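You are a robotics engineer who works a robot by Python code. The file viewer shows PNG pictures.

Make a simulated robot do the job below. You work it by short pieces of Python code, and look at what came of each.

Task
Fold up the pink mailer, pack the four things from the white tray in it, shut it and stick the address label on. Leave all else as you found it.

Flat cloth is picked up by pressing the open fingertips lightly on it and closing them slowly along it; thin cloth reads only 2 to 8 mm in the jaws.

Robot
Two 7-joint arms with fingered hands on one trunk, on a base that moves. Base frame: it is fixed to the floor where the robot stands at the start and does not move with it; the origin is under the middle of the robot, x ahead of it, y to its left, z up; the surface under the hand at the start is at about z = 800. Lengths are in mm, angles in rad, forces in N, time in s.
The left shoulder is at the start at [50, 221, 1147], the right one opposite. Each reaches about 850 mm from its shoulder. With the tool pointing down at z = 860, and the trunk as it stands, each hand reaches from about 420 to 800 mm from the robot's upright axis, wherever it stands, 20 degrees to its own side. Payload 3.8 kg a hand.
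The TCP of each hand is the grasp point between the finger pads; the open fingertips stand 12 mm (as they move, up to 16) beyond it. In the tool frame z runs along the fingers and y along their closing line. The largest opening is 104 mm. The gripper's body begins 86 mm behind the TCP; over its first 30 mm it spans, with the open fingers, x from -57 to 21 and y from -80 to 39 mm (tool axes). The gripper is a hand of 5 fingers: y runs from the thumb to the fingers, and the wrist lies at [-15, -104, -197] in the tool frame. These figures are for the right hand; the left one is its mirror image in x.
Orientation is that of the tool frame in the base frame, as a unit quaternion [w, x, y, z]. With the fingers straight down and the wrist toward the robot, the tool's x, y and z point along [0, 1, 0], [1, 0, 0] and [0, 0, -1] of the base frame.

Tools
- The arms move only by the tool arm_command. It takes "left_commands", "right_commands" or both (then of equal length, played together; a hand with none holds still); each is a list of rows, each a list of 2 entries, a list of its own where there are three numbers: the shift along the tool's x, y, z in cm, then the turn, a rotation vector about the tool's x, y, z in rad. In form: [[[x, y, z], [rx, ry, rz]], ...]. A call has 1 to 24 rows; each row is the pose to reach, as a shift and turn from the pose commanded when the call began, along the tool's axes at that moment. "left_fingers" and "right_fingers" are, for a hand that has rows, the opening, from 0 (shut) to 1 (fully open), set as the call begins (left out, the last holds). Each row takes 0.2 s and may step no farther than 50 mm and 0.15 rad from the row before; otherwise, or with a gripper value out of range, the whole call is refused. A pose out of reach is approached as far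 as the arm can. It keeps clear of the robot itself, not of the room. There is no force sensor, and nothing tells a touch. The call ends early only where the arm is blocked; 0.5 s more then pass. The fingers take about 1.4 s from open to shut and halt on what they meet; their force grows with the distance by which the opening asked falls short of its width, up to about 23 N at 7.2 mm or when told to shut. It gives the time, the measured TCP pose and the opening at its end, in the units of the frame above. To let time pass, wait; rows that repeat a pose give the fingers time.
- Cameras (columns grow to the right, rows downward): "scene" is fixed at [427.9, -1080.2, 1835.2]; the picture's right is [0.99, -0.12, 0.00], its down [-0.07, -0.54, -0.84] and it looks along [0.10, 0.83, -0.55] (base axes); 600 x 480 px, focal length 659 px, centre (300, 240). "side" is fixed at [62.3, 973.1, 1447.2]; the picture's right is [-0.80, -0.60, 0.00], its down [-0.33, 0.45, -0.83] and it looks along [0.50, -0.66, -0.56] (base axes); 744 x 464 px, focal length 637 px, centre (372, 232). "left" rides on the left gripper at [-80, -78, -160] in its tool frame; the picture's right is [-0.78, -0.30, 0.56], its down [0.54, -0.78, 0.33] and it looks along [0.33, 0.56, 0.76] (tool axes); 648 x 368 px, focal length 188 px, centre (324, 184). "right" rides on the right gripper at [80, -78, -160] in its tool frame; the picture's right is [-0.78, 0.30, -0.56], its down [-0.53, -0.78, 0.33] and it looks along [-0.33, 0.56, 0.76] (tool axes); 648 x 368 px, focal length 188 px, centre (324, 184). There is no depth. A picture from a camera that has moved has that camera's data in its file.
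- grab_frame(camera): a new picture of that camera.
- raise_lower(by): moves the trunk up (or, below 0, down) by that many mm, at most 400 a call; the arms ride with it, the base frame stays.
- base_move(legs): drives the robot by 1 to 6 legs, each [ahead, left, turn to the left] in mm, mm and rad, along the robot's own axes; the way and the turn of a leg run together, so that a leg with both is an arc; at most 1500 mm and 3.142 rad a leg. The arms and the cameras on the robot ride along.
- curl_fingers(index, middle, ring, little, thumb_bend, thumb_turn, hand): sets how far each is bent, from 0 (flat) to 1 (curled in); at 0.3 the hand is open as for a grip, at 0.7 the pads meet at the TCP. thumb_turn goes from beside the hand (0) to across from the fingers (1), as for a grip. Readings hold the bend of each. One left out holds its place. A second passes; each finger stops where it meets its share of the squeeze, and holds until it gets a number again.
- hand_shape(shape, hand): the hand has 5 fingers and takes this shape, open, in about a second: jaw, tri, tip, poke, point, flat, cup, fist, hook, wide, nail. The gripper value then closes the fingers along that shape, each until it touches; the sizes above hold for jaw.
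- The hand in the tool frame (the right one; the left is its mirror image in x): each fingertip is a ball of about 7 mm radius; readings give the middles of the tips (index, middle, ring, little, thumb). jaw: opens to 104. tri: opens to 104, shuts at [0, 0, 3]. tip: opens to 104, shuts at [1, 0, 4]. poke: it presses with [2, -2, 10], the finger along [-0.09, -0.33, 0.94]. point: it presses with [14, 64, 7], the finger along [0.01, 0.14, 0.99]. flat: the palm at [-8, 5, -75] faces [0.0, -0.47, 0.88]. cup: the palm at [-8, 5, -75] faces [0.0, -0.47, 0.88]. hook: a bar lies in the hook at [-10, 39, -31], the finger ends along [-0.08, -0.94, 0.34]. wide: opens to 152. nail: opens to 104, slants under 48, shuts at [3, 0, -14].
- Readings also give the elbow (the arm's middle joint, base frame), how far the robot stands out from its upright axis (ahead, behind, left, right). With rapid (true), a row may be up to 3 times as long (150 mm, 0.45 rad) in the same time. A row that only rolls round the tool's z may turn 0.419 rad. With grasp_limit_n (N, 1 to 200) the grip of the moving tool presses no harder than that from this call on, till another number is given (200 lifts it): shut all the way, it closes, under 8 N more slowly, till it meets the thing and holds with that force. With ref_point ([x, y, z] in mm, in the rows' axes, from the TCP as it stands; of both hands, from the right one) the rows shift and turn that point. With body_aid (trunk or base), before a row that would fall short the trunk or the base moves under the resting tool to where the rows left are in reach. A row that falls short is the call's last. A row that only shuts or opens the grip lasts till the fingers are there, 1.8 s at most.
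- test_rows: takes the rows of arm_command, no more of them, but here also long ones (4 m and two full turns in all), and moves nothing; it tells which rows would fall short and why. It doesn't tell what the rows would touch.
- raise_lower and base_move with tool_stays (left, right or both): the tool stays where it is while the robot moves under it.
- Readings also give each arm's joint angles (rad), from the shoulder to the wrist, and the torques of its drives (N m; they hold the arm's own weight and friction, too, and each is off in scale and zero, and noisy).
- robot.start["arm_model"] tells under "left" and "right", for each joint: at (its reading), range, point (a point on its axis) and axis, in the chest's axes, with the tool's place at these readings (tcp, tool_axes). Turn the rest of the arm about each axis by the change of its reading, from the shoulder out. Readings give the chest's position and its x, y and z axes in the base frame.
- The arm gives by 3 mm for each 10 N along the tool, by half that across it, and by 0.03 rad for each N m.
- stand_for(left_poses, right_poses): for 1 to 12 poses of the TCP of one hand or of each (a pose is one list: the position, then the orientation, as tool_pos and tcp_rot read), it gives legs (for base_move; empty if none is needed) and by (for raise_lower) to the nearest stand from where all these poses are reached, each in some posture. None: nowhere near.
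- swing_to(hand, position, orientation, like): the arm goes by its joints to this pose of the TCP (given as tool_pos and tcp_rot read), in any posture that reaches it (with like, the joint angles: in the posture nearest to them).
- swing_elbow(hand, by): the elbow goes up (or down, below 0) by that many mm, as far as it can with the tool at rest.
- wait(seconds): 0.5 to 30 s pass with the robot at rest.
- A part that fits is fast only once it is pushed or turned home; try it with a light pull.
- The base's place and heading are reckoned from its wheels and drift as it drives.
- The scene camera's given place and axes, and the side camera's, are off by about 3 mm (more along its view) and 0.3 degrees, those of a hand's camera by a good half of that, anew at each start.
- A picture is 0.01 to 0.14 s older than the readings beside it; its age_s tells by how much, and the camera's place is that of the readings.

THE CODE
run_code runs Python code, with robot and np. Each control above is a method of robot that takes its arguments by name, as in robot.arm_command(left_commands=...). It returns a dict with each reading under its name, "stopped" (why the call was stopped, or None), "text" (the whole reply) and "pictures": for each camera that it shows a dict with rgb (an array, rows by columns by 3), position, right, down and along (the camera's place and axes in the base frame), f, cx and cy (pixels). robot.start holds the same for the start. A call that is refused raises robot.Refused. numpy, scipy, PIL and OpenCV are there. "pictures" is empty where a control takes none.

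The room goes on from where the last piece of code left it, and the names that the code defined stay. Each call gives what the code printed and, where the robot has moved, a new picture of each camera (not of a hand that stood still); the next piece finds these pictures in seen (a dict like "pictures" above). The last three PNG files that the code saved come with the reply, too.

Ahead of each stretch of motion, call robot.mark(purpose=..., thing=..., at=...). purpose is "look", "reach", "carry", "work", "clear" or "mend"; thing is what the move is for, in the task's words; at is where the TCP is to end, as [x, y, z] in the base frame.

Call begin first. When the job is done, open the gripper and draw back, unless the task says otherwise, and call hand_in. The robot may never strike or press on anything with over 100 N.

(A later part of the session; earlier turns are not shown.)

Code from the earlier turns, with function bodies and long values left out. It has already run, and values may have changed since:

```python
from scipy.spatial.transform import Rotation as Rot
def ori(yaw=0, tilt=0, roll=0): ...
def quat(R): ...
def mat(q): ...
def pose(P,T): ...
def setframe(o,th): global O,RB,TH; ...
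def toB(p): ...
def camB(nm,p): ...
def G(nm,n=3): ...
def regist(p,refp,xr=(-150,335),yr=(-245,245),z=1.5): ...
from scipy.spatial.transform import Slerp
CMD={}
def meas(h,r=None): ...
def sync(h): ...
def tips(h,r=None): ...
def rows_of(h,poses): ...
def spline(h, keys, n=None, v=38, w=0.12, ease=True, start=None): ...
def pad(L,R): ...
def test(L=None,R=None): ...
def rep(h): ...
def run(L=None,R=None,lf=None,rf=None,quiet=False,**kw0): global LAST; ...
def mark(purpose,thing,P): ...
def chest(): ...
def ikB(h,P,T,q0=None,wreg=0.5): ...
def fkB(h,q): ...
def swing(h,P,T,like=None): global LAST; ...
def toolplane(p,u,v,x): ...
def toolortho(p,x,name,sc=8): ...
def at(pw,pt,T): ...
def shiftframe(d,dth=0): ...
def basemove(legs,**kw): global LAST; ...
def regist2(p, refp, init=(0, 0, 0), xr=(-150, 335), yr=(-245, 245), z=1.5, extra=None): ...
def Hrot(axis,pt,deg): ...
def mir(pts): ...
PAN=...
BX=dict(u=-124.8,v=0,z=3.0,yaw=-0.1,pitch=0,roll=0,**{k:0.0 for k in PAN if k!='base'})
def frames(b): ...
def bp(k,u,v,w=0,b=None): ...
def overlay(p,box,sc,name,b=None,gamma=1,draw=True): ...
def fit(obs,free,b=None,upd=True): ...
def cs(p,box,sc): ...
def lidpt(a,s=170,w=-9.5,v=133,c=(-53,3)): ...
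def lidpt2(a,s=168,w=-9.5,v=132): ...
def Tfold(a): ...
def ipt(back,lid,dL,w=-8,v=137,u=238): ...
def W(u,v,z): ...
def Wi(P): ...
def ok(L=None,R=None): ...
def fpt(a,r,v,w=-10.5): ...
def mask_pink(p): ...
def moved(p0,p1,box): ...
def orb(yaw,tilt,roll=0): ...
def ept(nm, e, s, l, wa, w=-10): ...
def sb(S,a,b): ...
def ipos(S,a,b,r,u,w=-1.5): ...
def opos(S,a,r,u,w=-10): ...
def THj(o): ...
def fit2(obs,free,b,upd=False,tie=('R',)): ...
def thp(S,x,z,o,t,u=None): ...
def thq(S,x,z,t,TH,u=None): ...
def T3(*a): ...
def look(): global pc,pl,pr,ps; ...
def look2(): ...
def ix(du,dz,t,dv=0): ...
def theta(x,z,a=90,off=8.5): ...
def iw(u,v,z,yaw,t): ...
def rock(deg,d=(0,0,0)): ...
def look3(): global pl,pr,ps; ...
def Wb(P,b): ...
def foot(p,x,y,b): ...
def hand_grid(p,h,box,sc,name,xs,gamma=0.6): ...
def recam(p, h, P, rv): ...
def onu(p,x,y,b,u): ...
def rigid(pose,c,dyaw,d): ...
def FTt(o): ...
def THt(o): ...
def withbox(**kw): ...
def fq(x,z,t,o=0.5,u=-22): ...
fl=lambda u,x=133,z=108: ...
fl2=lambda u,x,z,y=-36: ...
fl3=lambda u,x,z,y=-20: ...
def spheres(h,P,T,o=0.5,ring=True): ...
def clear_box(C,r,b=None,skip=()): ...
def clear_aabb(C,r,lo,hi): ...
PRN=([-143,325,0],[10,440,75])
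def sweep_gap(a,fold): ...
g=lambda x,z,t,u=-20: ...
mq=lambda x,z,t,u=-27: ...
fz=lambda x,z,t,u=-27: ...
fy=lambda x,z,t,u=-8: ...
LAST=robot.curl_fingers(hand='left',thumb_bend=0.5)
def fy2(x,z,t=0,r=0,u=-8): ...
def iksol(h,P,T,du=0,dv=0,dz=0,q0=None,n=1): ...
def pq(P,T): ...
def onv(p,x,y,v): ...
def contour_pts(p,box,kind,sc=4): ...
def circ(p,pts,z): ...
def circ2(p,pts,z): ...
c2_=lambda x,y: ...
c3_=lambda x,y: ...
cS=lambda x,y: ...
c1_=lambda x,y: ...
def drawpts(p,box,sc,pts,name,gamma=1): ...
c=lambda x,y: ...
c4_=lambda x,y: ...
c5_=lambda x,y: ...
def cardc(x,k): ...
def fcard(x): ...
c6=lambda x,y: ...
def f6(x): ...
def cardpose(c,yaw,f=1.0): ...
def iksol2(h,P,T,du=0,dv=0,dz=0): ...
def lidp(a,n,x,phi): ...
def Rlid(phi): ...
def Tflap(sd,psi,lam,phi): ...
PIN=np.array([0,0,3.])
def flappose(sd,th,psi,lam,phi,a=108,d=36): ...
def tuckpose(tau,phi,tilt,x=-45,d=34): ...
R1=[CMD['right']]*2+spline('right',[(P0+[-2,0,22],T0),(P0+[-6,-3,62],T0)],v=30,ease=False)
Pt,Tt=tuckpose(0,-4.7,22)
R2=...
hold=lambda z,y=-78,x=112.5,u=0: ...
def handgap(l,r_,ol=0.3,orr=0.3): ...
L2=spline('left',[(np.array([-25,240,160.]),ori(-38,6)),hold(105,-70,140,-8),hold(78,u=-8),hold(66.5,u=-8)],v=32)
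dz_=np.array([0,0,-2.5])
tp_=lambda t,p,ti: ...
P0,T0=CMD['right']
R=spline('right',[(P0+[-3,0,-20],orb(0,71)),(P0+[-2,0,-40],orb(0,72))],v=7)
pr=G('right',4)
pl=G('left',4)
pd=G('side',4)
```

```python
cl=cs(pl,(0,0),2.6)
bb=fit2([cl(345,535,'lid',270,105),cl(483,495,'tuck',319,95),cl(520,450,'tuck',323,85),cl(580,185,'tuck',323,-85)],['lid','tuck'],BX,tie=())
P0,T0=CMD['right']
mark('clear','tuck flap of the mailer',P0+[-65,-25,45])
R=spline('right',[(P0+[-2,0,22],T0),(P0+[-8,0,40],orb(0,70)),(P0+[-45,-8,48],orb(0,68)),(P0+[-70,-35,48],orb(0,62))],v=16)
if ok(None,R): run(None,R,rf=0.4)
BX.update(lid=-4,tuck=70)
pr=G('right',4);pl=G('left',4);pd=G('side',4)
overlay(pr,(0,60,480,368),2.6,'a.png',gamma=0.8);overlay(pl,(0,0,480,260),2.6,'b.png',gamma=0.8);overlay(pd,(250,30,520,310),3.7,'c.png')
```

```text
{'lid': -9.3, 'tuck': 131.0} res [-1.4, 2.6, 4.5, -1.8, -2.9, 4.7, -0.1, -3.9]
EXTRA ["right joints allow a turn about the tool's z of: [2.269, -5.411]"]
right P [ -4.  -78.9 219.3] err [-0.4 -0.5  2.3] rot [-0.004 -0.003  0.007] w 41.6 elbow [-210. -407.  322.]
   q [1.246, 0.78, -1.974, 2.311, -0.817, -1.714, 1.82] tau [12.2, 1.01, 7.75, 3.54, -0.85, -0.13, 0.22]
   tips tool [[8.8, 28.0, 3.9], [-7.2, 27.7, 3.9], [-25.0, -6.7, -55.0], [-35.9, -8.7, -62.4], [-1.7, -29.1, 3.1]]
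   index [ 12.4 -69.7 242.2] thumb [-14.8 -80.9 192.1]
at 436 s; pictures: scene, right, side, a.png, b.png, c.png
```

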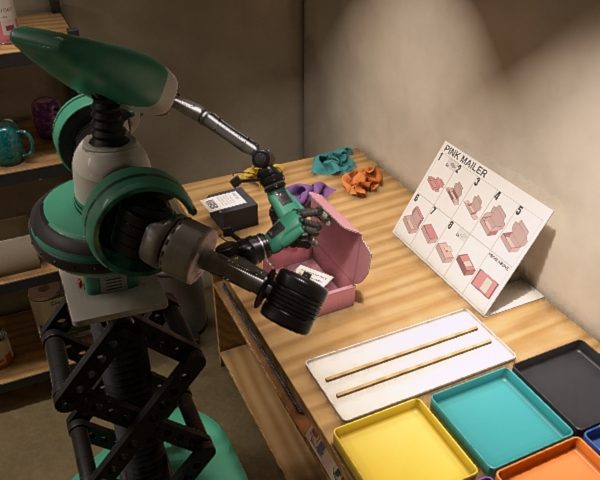

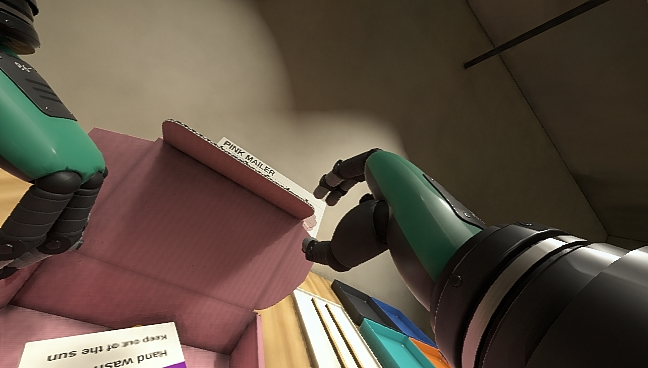

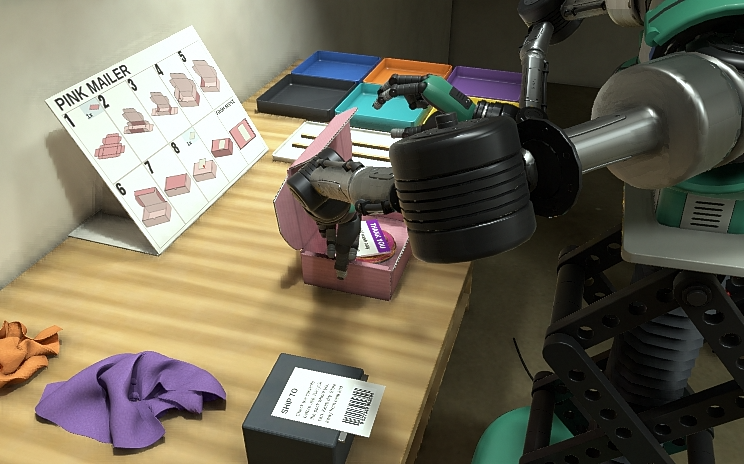

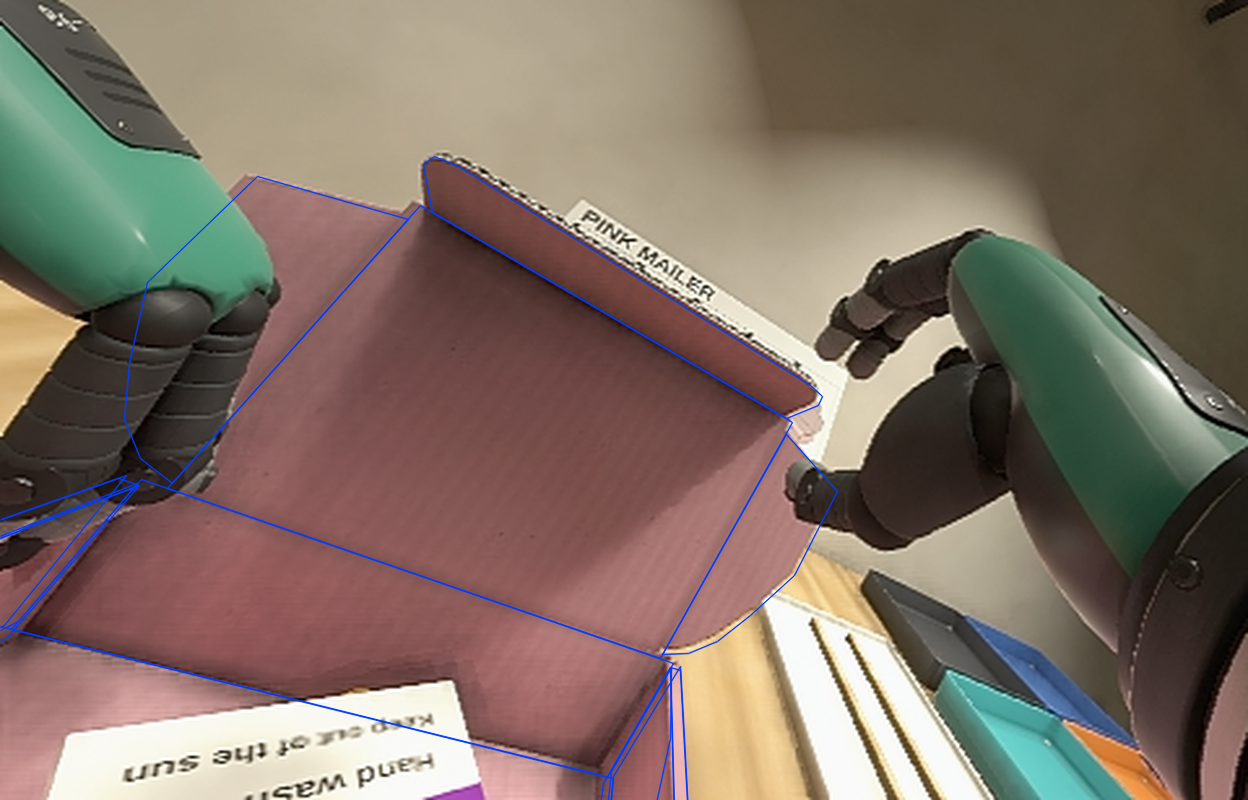

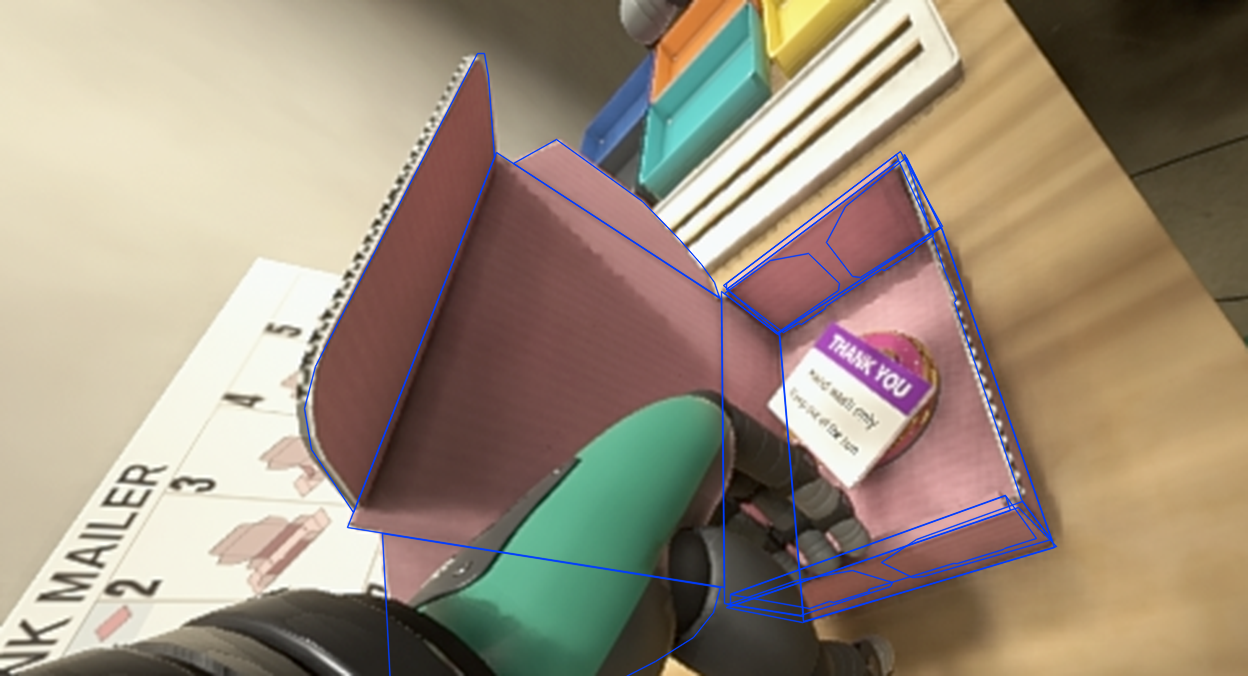

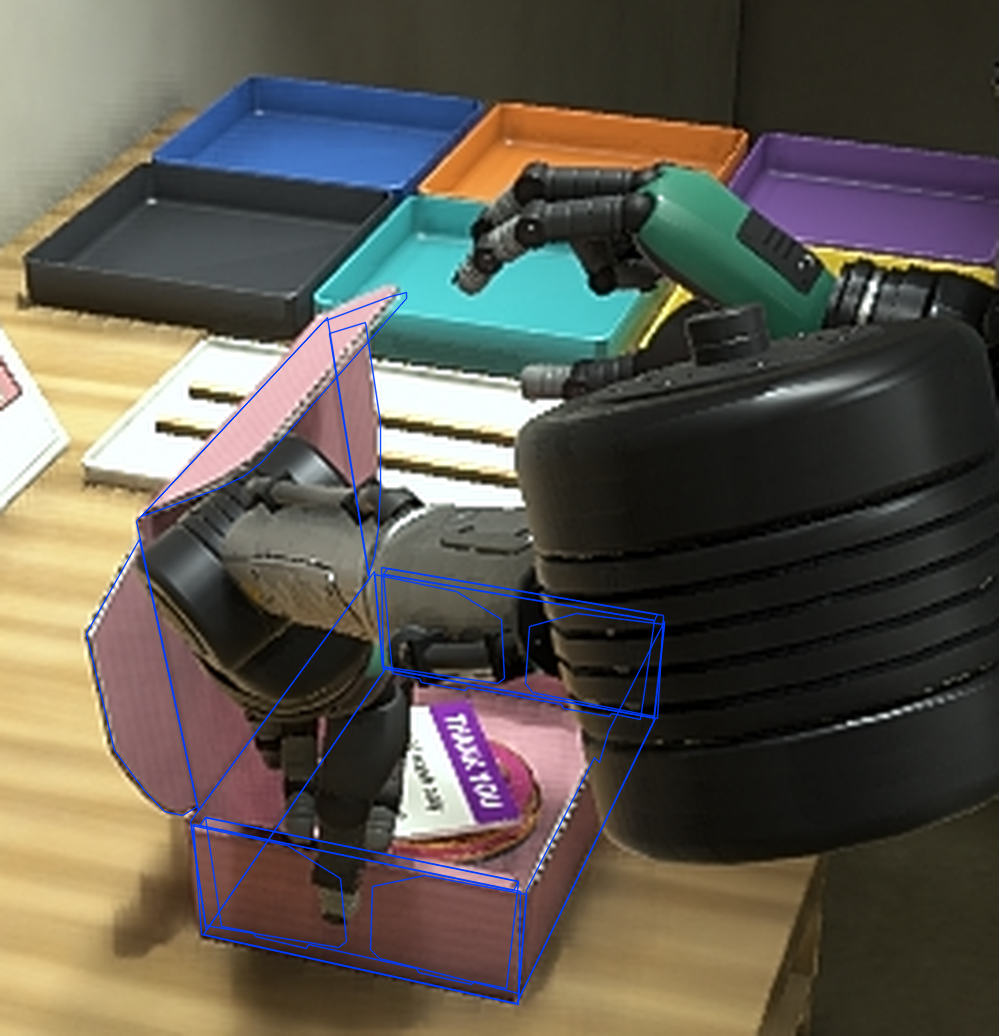

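```python
BX.update(lid=-4,tuck=69)
def bstate(phi,thL,thR=None,tau=69): return dict(BX,lid=phi+90-BX['back'],dL=thL,dR=thL if thR is None else thR,tuck=tau)
def flappose(sd,th,psi,lam,phi,a=104,d=35):
    t=np.radians(th); return at(lidp(a,d*np.sin(t),sd*(105+d*np.cos(t)),phi),PIN,Tflap(sd,psi,lam,phi))
FK=[(-3,20,55,-7.5),(12,28,55,-7),(35,42,55,-5),(60,55,55,-3),(85,65,55,0),(100,69,55,3),(100,69,50,15),(100,69,45,28),(100,69,40,42)]
for th,psi,lam,phi in FK:
    l=flappose(1,th,psi,lam,phi);r_=flappose(-1,th,psi,lam,phi); b=bstate(phi,min(th,94))
    C,rr=spheres('left',*l,0.02)
    ct=clear_box(C,rr,b,skip=[k for k in PAN if k!='tuck']); cw=clear_box(C,rr,b,skip=('tuck','dL','dR','base')); cf=clear_box(C[6:15].tolist()+C[16:].tolist(),np.r_[rr[6:15],rr[16:]],b,skip=[k for k in PAN if k!='dL'])
    print((th,psi,lam,phi),np.round(l[0]),'tuck',round(ct[0]),ct[2],'walls',round(cw[0]),cw[1:],'flap',round(cf[0]),cf[2],'gap',handgap(l,r_,0,0),'wrist',np.round(C[20]))
def app(sd,k):
    P,T=flappose(sd,*FK[0]); return (P+Rlid(-7.5)@np.array([0,sd*k,k*0.45]),T)
Pl,Tl=CMD['left']
LA=spline('left',[(Pl+[0,3,25],Tl),(np.array([-5,175,135.]),Slerp([0,1],Rot.from_matrix([Tl,app(1,0)[1]]))(0.25).as_matrix()),(np.array([50,225,185.]),Slerp([0,1],Rot.from_matrix([Tl,app(1,0)[1]]))(0.7).as_matrix()),app(1,70),app(1,32)],v=34)
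Pr,Tr=CMD['right']
RA=spline('right',[(np.array([-5,-170,215.]),Slerp([0,1],Rot.from_matrix([Tr,app(-1,0)[1]]))(0.35).as_matrix()),(np.array([50,-222,203.]),Slerp([0,1],Rot.from_matrix([Tr,app(-1,0)[1]]))(0.75).as_matrix()),app(-1,70),app(-1,32)],n=len(LA))
print(len(LA),[round(clear_box(*spheres('left',*x,0.4,False))[0]) for x in LA],[round(clear_box(*spheres('right',*x,0.4))[0]) for x in RA])
print([round(clear_aabb(*spheres('left',*x,0.4,False),*PRN)) if np.isscalar(clear_aabb(*spheres('left',*x,0.4,False),*PRN)) else np.round(clear_aabb(*spheres('left',*x,0.4,False),*PRN)[0]) for x in LA[::3]])
LF=[flappose(1,*k) for k in FK];RF=[flappose(-1,*k) for k in FK]
print(ok(LA[::2]+LF,RA[::2]+RF))
```

```text
(-3, 20, 55, -7.5) [ 92. 144. 167.] tuck 39 0 walls 24 ('lid', 15) flap 13 9 gap 258 wrist [-50. 267. 287.]
(12, 28, 55, -7) [ 82. 143. 168.] tuck 38 0 walls 24 ('lid', 0) flap 12 9 gap 257 wrist [-77. 243. 289.]
(35, 42, 55, -5) [ 65. 137. 169.] tuck 37 0 walls 22 ('lid', 0) flap 10 9 gap 242 wrist [-117.  192.  286.]
(60, 55, 55, -3) [ 51. 125. 169.] tuck 33 0 walls 20 ('lid', 0) flap 7 9 gap 168 wrist [-143.  136.  280.]
(85, 65, 55, 0) [ 41. 110. 168.] tuck 29 0 walls 18 ('lid', 0) flap 4 9 gap 81 wrist [-157.   86.  268.]
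(100, 69, 55, 3) [ 35. 101. 166.] tuck 27 0 walls 17 ('lid', 0) flap 5 9 gap 35 wrist [-165.   63.  256.]
(100, 69, 50, 15) [ 15. 101. 155.] tuck 24 17 walls 16 ('lid', 0) flap 5 9 gap 28 wrist [-195.   59.  218.]
(100, 69, 45, 28) [ -4. 101. 139.] tuck 20 17 walls 16 ('lid', 0) flap 6 9 gap 21 wrist [-221.   55.  169.]
(100, 69, 40, 42) [-20. 100. 117.] tuck 16 17 walls 15 ('oL', 25) flap 6 9 gap 12 wrist [-238.   51.  110.]
20 [15, 30, 29, 27, 27, 35, 40, 46, 49, 48, 50, 51, 51, 52, 54, 58, 54, 48, 28, 20] [31, 33, 39, 48, 59, 69, 78, 87, 85, 81, 78, 76, 73, 69, 66, 59, 52, 44, 26, 21]
[np.float64(154.0), np.float64(137.0), np.float64(125.0), np.float64(126.0), np.float64(129.0), np.float64(140.0), np.float64(137.0)]
right hand would fall short: row 4 (row 4: joint 4 at its end (1 is at the shoulder); short by 11.0 mm and 0.087 rad; another posture of the arm reaches the last pose; with body_aid the robot looks for a place from which the rows are in reach)
left fingertips at the last pose, as now bent (base frame): [[555.0, 363.0, 922.0], [551.0, 366.0, 907.0], [546.0, 369.0, 892.0], [529.0, 400.0, 887.0], [554.0, 320.0, 903.0]]
right fingertips at the last pose, as now bent (base frame): [[632.0, 143.0, 934.0], [631.0, 138.0, 917.0], [563.0, 131.0, 903.0], [556.0, 125.0, 893.0], [599.0, 186.0, 911.0]]
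False
at 436 s; pictures: scene, side
```

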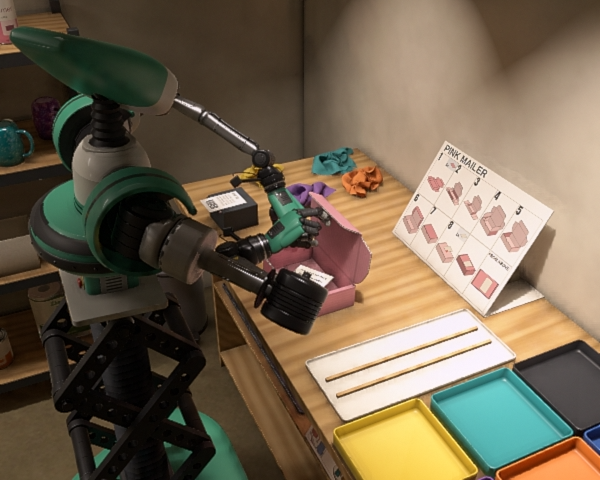

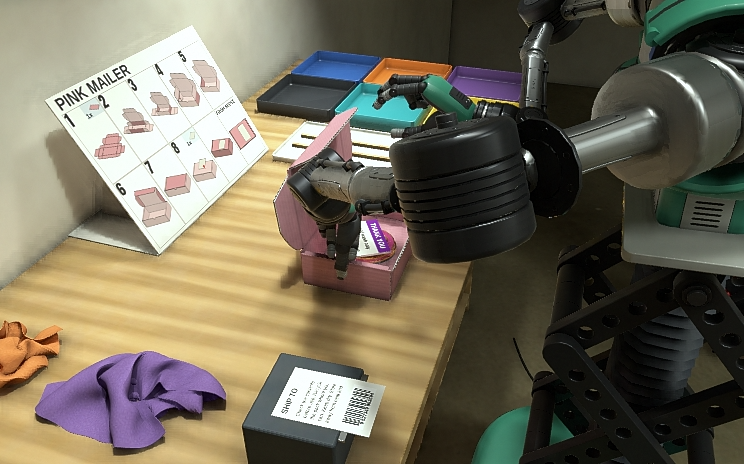

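```python
FK=[(-3,20,55,-7.5),(12,28,55,-7),(35,40,55,-5),(60,51,55,-3),(85,59,54,0),(101,62,52,3),(101,62,46,15),(101,61,40,28),(101,60,33,42)]
for th,psi,lam,phi in FK[4:]:
    l=flappose(1,th,psi,lam,phi);r_=flappose(-1,th,psi,lam,phi); b=bstate(phi,min(th,94))
    C,rr=spheres('left',*l,0.02)
    ct=clear_box(C,rr,b,skip=[k for k in PAN if k!='tuck']); cw=clear_box(C,rr,b,skip=('tuck','dL','dR','base')); cf=clear_box(C[6:15].tolist()+C[16:].tolist(),np.r_[rr[6:15],rr[16:]],b,skip=[k for k in PAN if k!='dL'])
    print((th,psi,lam,phi),np.round(l[0]),'tuck',round(ct[0]),ct[2],'walls',round(cw[0]),cw[1:],'flap',round(cf[0]),cf[2],'gap',handgap(l,r_,0,0),'wrist',np.round(C[20]))
sl=lambda A,Bq,s:Slerp([0,1],Rot.from_matrix([A,Bq]))(s).as_matrix()
LA=spline('left',[(Pl+[0,3,25],Tl),(np.array([0,175,135.]),sl(Tl,app(1,0)[1],0.25)),(np.array([55,220,185.]),sl(Tl,app(1,0)[1],0.7)),app(1,66),app(1,32)],v=34,w=0.135)
RA=spline('right',[(np.array([5,-140,218.]),sl(Tr,app(-1,0)[1],0.3)),(np.array([50,-200,205.]),sl(Tr,app(-1,0)[1],0.7)),app(-1,66),app(-1,32)],n=len(LA))
print(len(LA),[round(clear_box(*spheres('left',*x,0.4,False))[0]) for x in LA],[round(clear_box(*spheres('right',*x,0.4))[0]) for x in RA])
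LF=[flappose(1,*k) for k in FK];RF=[flappose(-1,*k) for k in FK]
print(ok(LA[::2]+LF,RA[::2]+RF))
```

```text
(85, 59, 54, 0) [ 41. 111. 168.] tuck 28 0 walls 17 ('lid', 0) flap 2 9 gap 120 wrist [-157.  106.  271.]
(101, 62, 52, 3) [ 36. 101. 166.] tuck 26 2 walls 16 ('lid', 0) flap 4 9 gap 78 wrist [-164.   84.  265.]
(101, 62, 46, 15) [ 15. 100. 155.] tuck 22 17 walls 15 ('lid', 0) flap 4 9 gap 66 wrist [-194.   78.  229.]
(101, 61, 40, 28) [ -4. 100. 139.] tuck 18 17 walls 15 ('lid', 0) flap 4 9 gap 52 wrist [-221.   74.  183.]
(101, 60, 33, 42) [-20. 100. 117.] tuck 13 17 walls 14 ('lid', 0) flap 5 9 gap 33 wrist [-241.   68.  130.]
18 [14, 30, 27, 23, 26, 33, 39, 42, 41, 44, 44, 45, 48, 52, 52, 45, 28, 20] [31, 30, 32, 36, 43, 51, 60, 67, 63, 59, 57, 54, 52, 51, 46, 44, 27, 21]
True
at 436 s; pictures: scene, side
```

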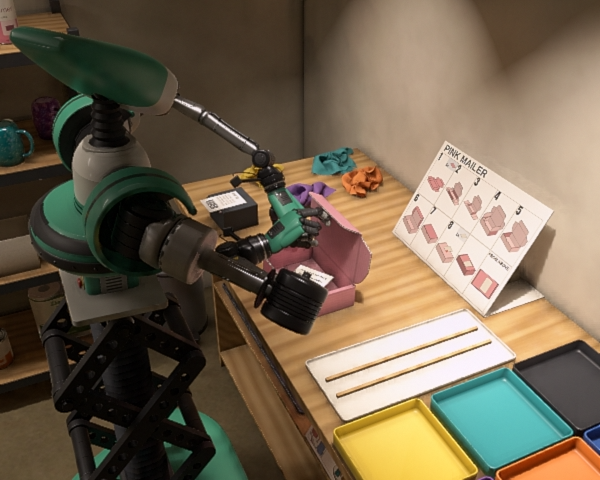

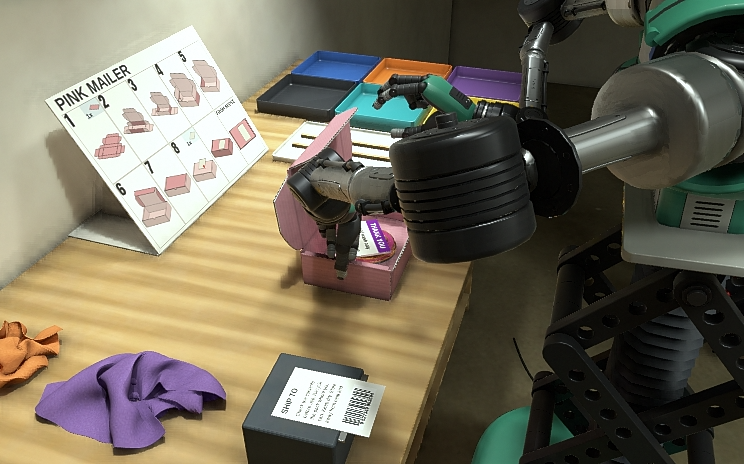

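```python
mark('reach','side flaps of the mailer',flappose(1,*FK[0])[0])
run(LA[:2],RA[:2],quiet=True)
run(LA[2:],RA[2:],lf=0.42,rf=0.42)
pr=G('right',4);pl=G('left',4);pd=G('side',4)
overlay(pr,(0,0,648,368),2,'a.png',gamma=0.8);overlay(pl,(0,0,648,368),2,'b.png',gamma=0.8);overlay(pd,(200,30,520,310),3.5,'c.png')
```

```text
EXTRA ["left joints allow a turn about the tool's z of: [2.618, -0.175]", "right joints allow a turn about the tool's z of: [2.094, -1.745]"]
EXTRA ["left joints allow a turn about the tool's z of: [6.283, -2.793]", "right joints allow a turn about the tool's z of: [2.793, -6.283]"]
left P [ 95.4 176.3 179.9] err [ 1.6  0.3 -1.1] rot [-0.003  0.001 -0.004] w 44.7 elbow [-292.  484.  418.]
   q [1.707, 1.222, -2.007, 1.95, 0.782, -0.314, 2.021] tau [11.99, -0.35, 5.72, 0.39, -0.47, 0.67, -0.01]
   tips tool [[-7.5, 29.6, 3.7], [9.1, 29.0, 4.2], [25.0, -6.9, -54.7], [36.9, -8.1, -61.9], [0.1, -30.2, 3.4]]
   index [125.9 179.7 179.9] thumb [ 67.9 163.3 181.5]
right P [  97.8 -172.4  183.7] err [1.  0.1 2.7] rot [ 0.001  0.001 -0.001] w 42.7 elbow [-289. -490.  404.]
   q [1.55, 1.229, -1.813, 1.944, 0.874, -0.358, 1.887] tau [12.94, 0.79, 11.0, 1.08, -0.05, 0.84, 0.07]
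   tips tool [[8.8, 28.0, 3.9], [-7.9, 29.1, 3.2], [-25.0, -6.7, -55.0], [-35.9, -8.7, -62.4], [-0.8, -30.2, 2.7]]
   index [ 127.4 -174.   184.8] thumb [  69.9 -160.6  185.2]
at 441 s; pictures: scene, right, left, side, a.png, b.png, c.png
```

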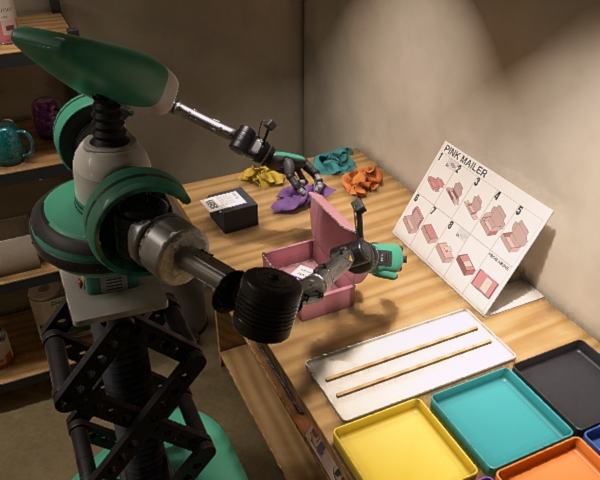

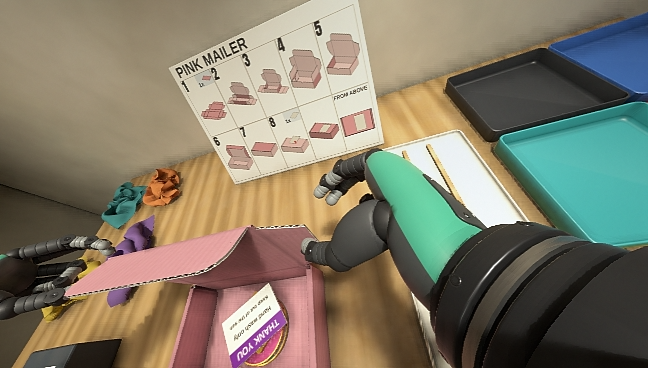

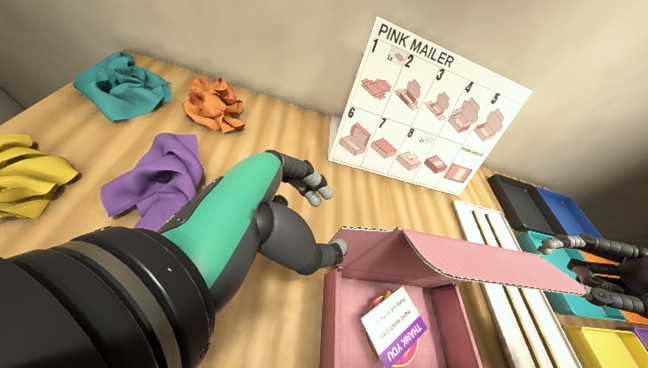

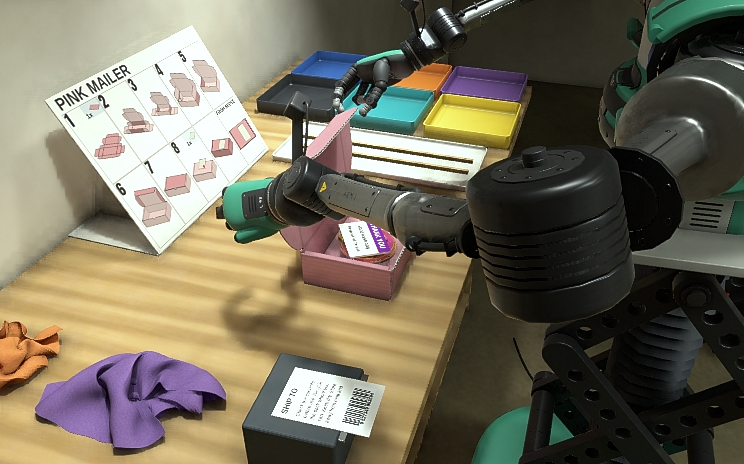

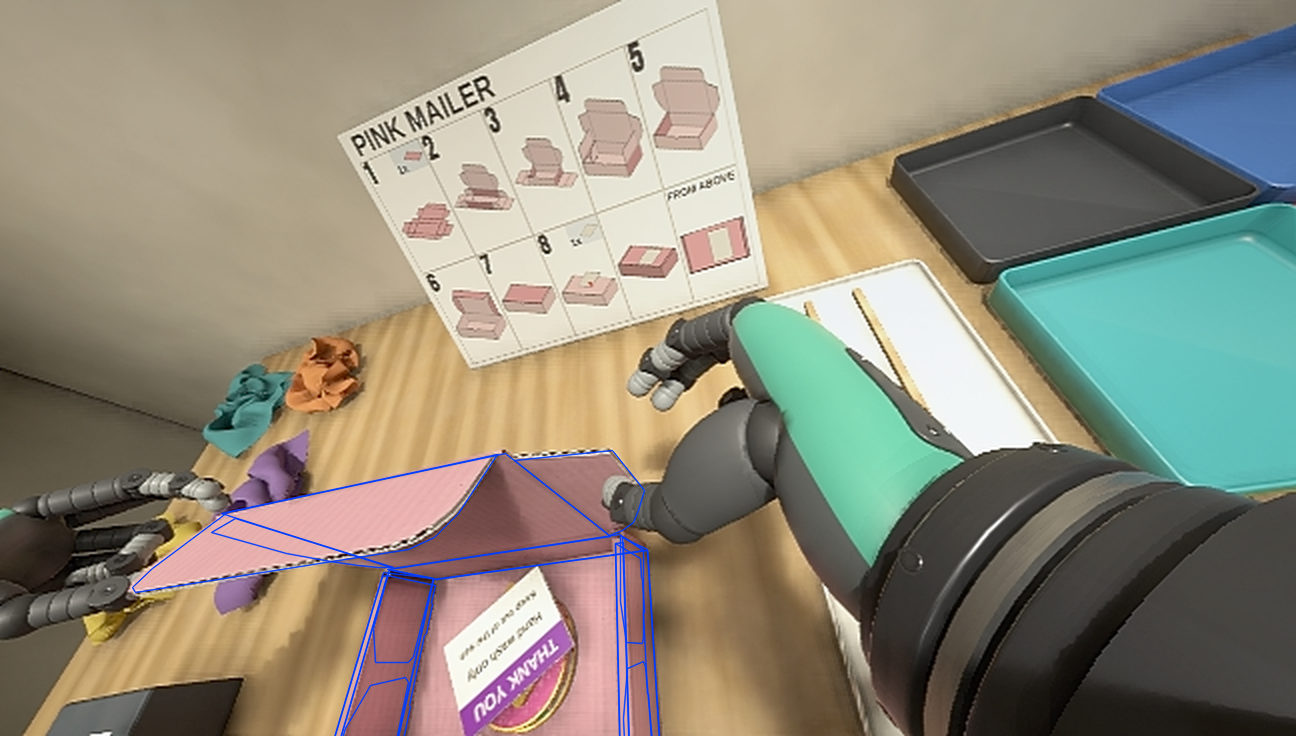

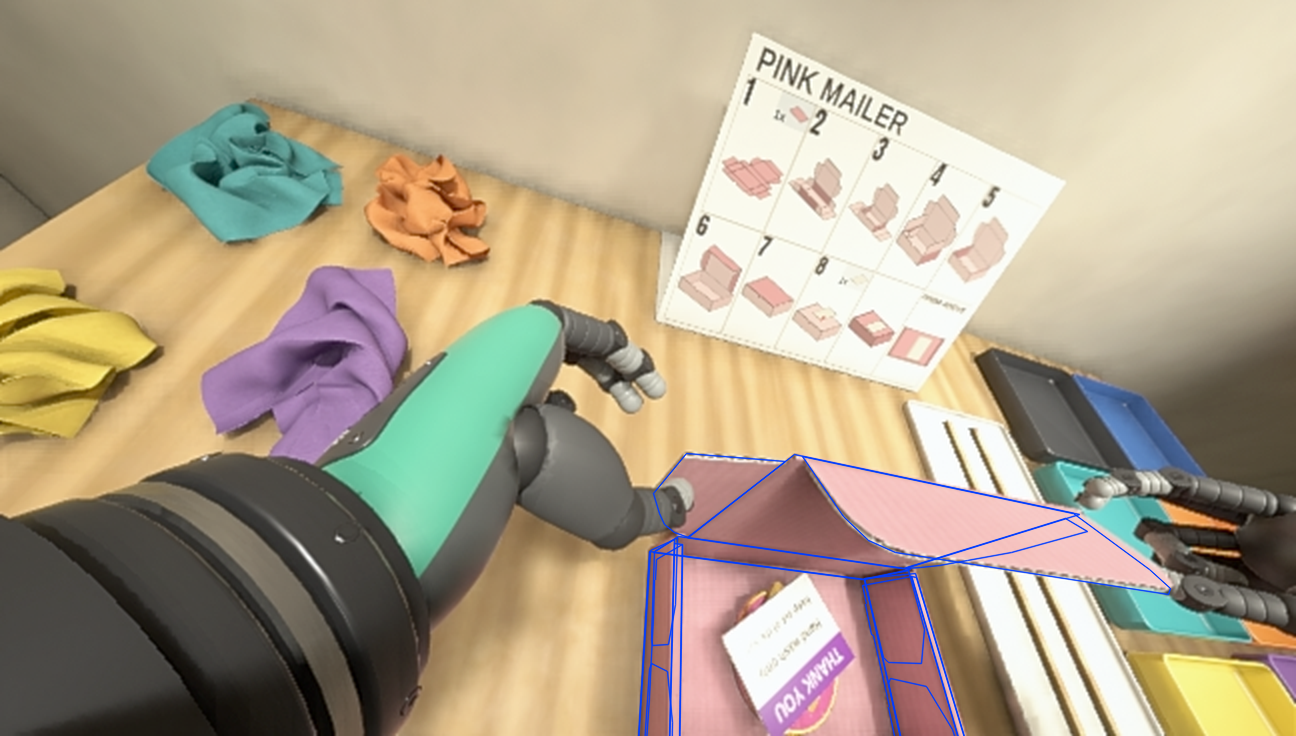

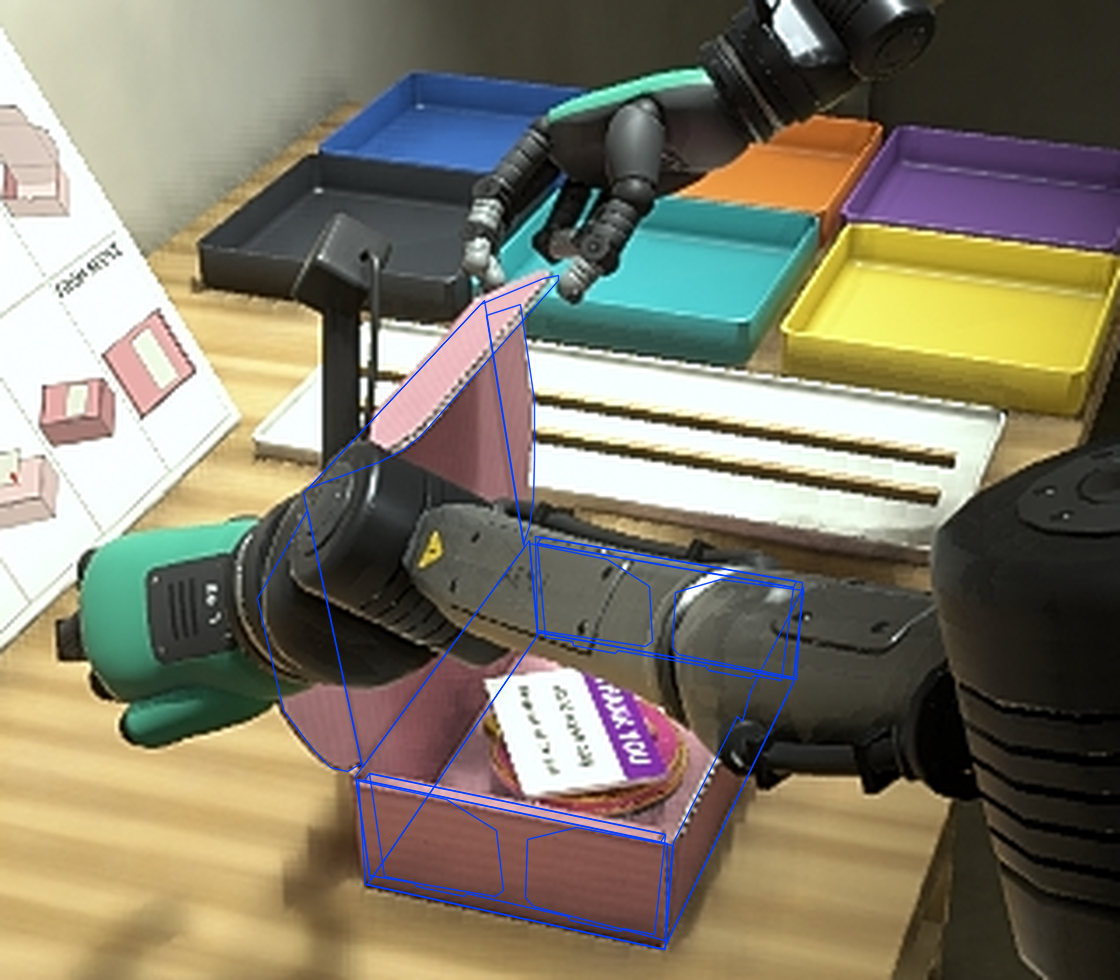

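```python
PI1=pr
off={1:np.array([-1.3,-0.3,1.0]),-1:np.array([-1.0,0,-2.5])}
def fp(sd,*k,**kw):
    P,T=flappose(sd,*k,**kw); return (P+off[sd],T)
run(spline('left',[fp(1,*FK[0])],n=4),spline('right',[fp(-1,*FK[0])],n=4),lf=0.25,rf=0.25,quiet=True)
mark('work','side flaps of the mailer',fp(1,*FK[5])[0])
k1=(6,24,55,-7.3)
run(spline('left',[fp(1,*k1)],n=4,ease=False),spline('right',[fp(-1,*k1)],n=4,ease=False),lf=0,rf=0,quiet=True)
print(LAST['left_fingertips'],LAST['right_fingertips'])
L=spline('left',[fp(1,*k) for k in FK[1:5]],n=10);R=spline('right',[fp(-1,*k) for k in FK[1:5]],n=10)
run(L,R)
BX.update(bstate(0,80))
pr=G('right',4);pl=G('left',4);pd=G('side',4)
overlay(pr,(0,100,480,368),2.6,'a.png',gamma=0.8);overlay(pl,(168,100,648,368),2.6,'b.png',gamma=0.8);overlay(pd,(200,30,520,310),3.5,'c.png')
```

```text
EXTRA ["left joints allow a turn about the tool's z of: [6.283, -2.793]", "right joints allow a turn about the tool's z of: [2.793, -6.283]"]
EXTRA ["left joints allow a turn about the tool's z of: [6.283, -2.618]", "right joints allow a turn about the tool's z of: [2.618, -6.283]"]
[[-8.2, 4.6, 3.8], [8.8, 8.0, 3.3], [25.4, -6.7, -57.6], [36.5, -7.9, -63.4], [0.1, -7.2, 1.7]] [[7.9, 4.1, 4.1], [-9.4, 7.4, 4.2], [-24.9, -7.4, -55.8], [-36.4, -8.3, -62.0], [0.2, -8.1, 3.6]]
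EXTRA ["left joints allow a turn about the tool's z of: [2.967, -1.396]", "right joints allow a turn about the tool's z of: [1.396, -2.967]"]
left P [ 41.2 114.7 169.7] err [1.8 4.4 0.9] rot [-0.001 -0.006  0.01 ] w 2.1 elbow [-232.  423.  324.]
   q [1.168, 0.873, -1.616, 2.257, -0.007, -1.581, 2.868] tau [10.49, -2.04, 3.56, 5.33, -0.54, 1.21, -0.17]
   tips tool [[-1.6, 6.5, 4.4], [11.5, 4.5, 2.3], [25.1, -4.4, -66.1], [36.5, -6.7, -70.5], [0.1, -7.2, 1.7]]
   index [ 48.4 118.1 168.4] thumb [ 38.8 107.8 168.6]
right P [  41.6 -111.6  168.5] err [-0.  -3.6  3.2] rot [-0.002 -0.008 -0.012] w 0.2 elbow [-232. -426.  318.]
   q [1.124, 0.866, -1.578, 2.251, -0.026, -1.576, 2.838] tau [13.13, -1.83, 8.85, 4.93, -0.76, 1.31, 0.06]
   tips tool [[7.7, 6.3, 4.3], [-9.9, 3.4, 2.1], [-24.9, -5.4, -65.5], [-37.1, -6.5, -70.0], [1.0, -6.8, 2.2]]
   index [  51.6 -112.9  172.3] thumb [  40.1 -104.5  168. ]
at 446 s; pictures: scene, right, left, side, a.png, b.png, c.png
```

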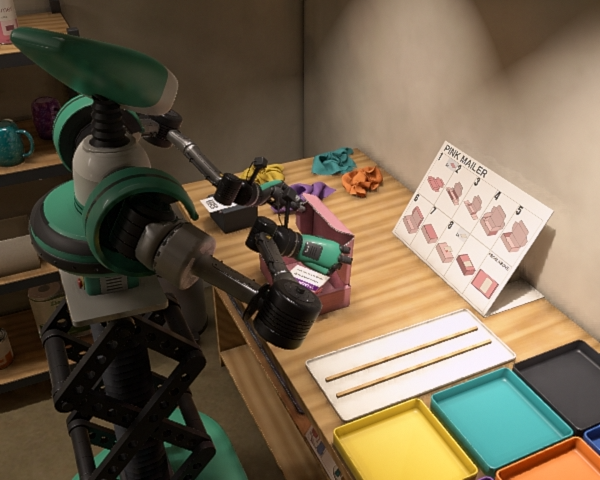

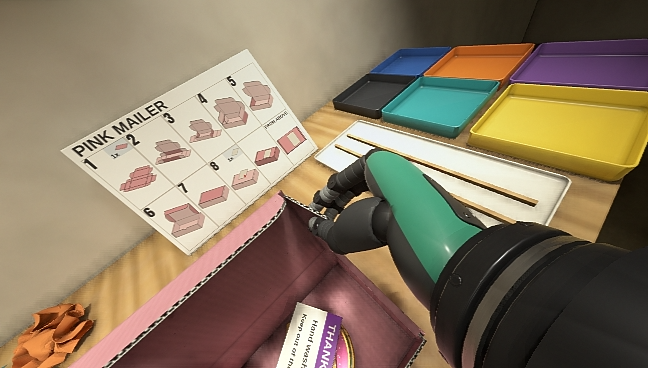

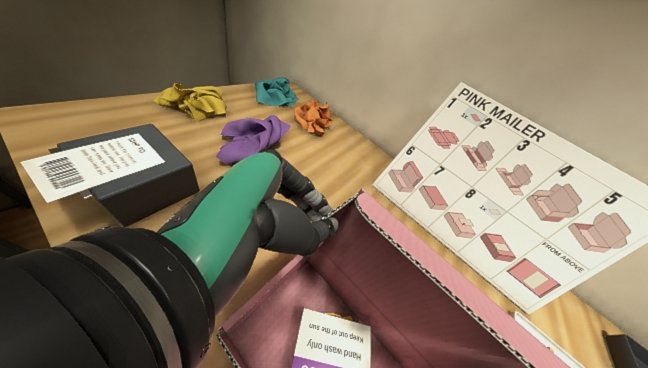

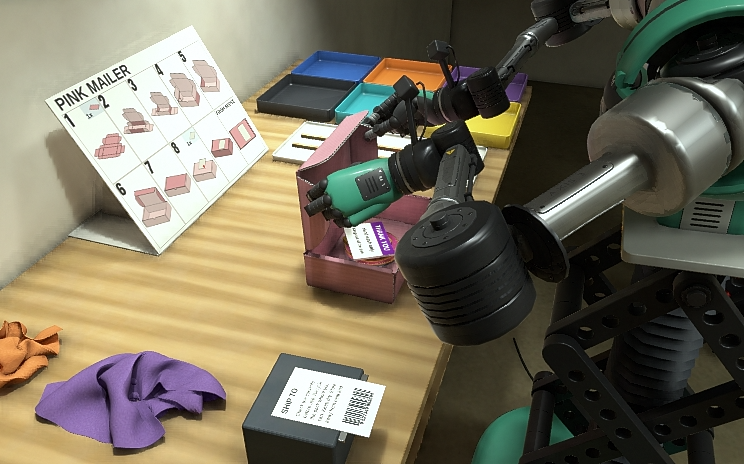

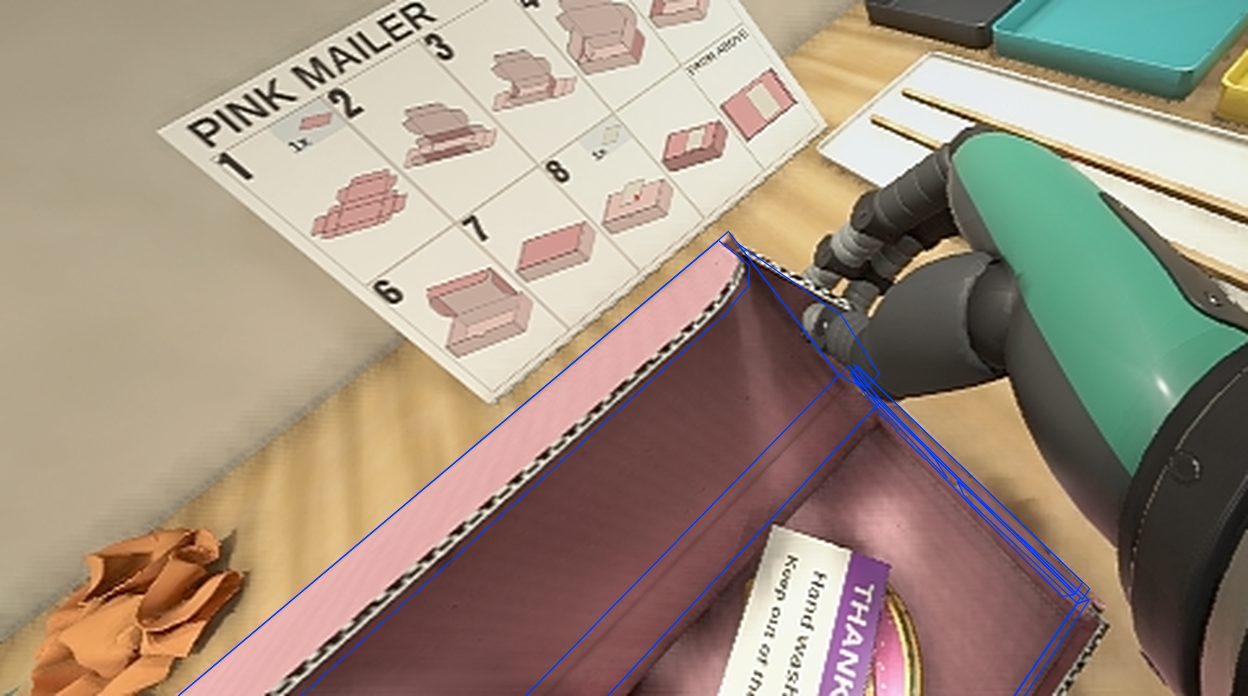

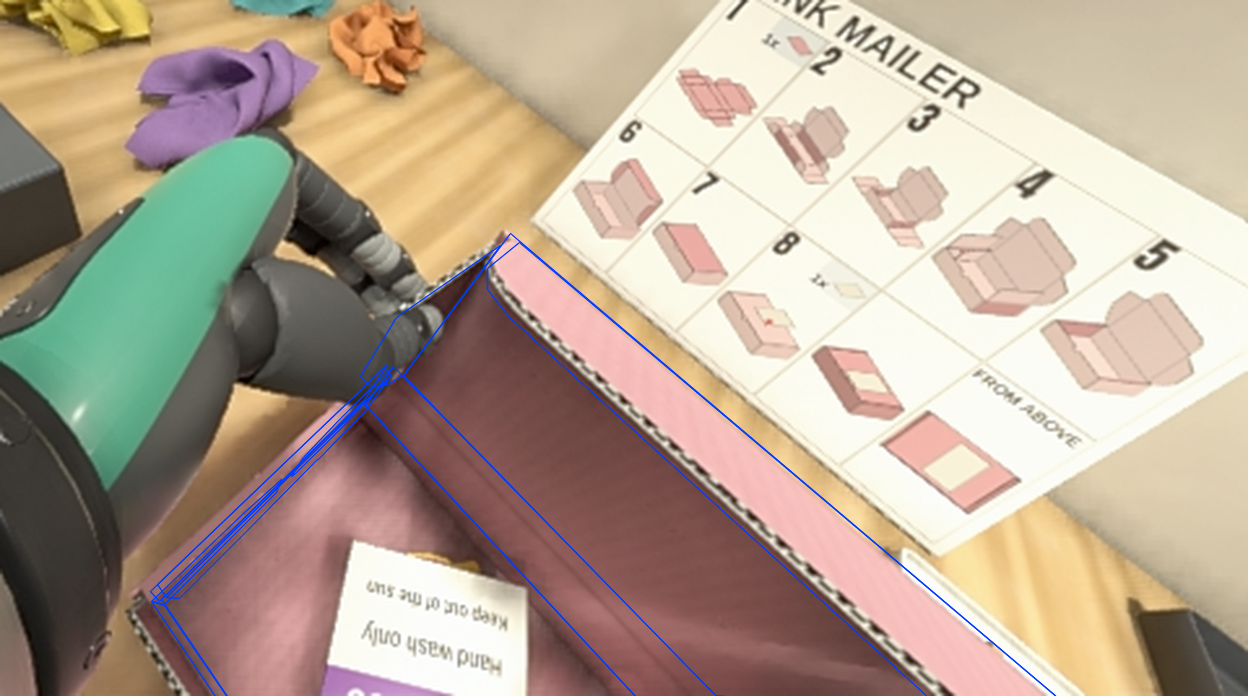

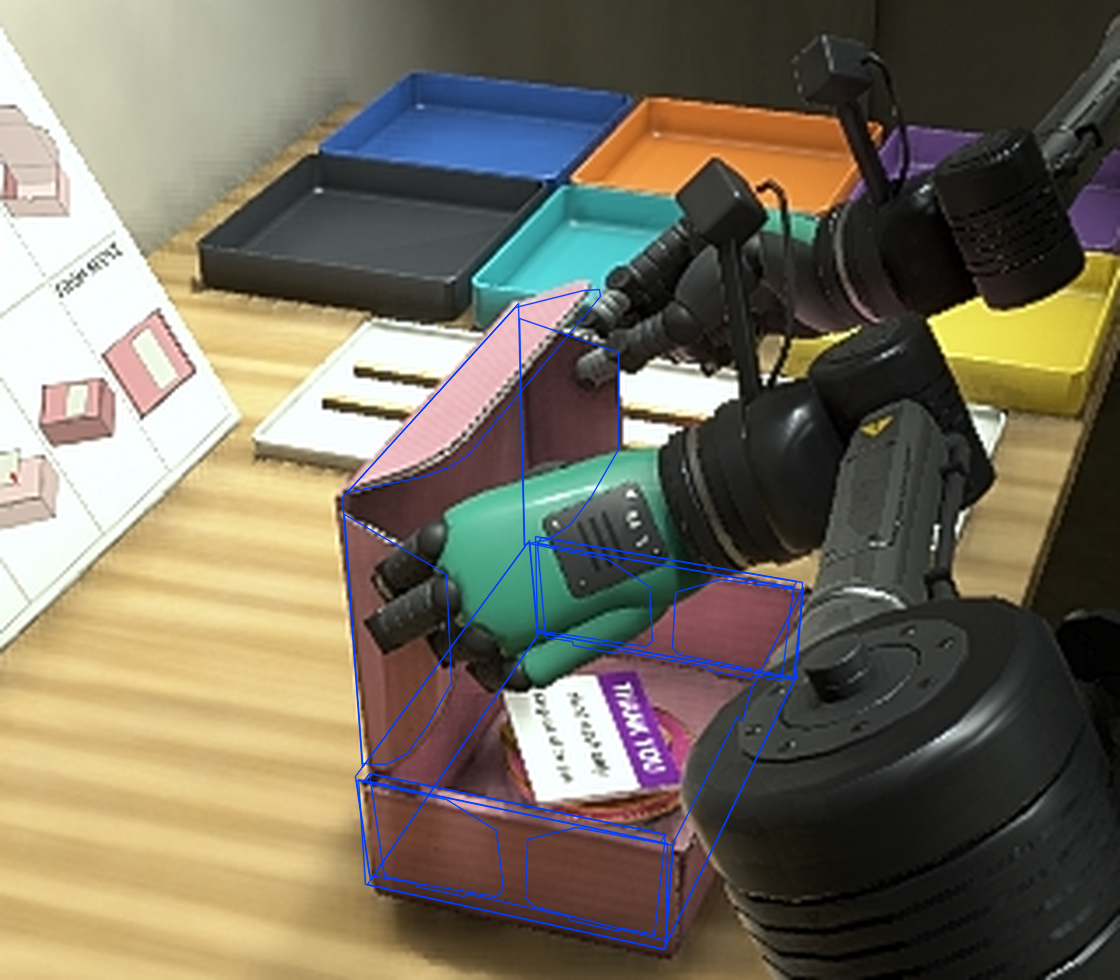

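```python
pd=G('side',8);ps=G('scene',8)
overlay(pd,(285,150,425,315),7,'a.png',draw=False,gamma=0.8);overlay(ps,(250,185,375,330),7.5,'b.png',gamma=0.8)
overlay(pl,(200,170,400,368),5.5,'c.png',draw=False,gamma=0.6)
```

```text
at 446 s; pictures: a.png, b.png, c.png
```

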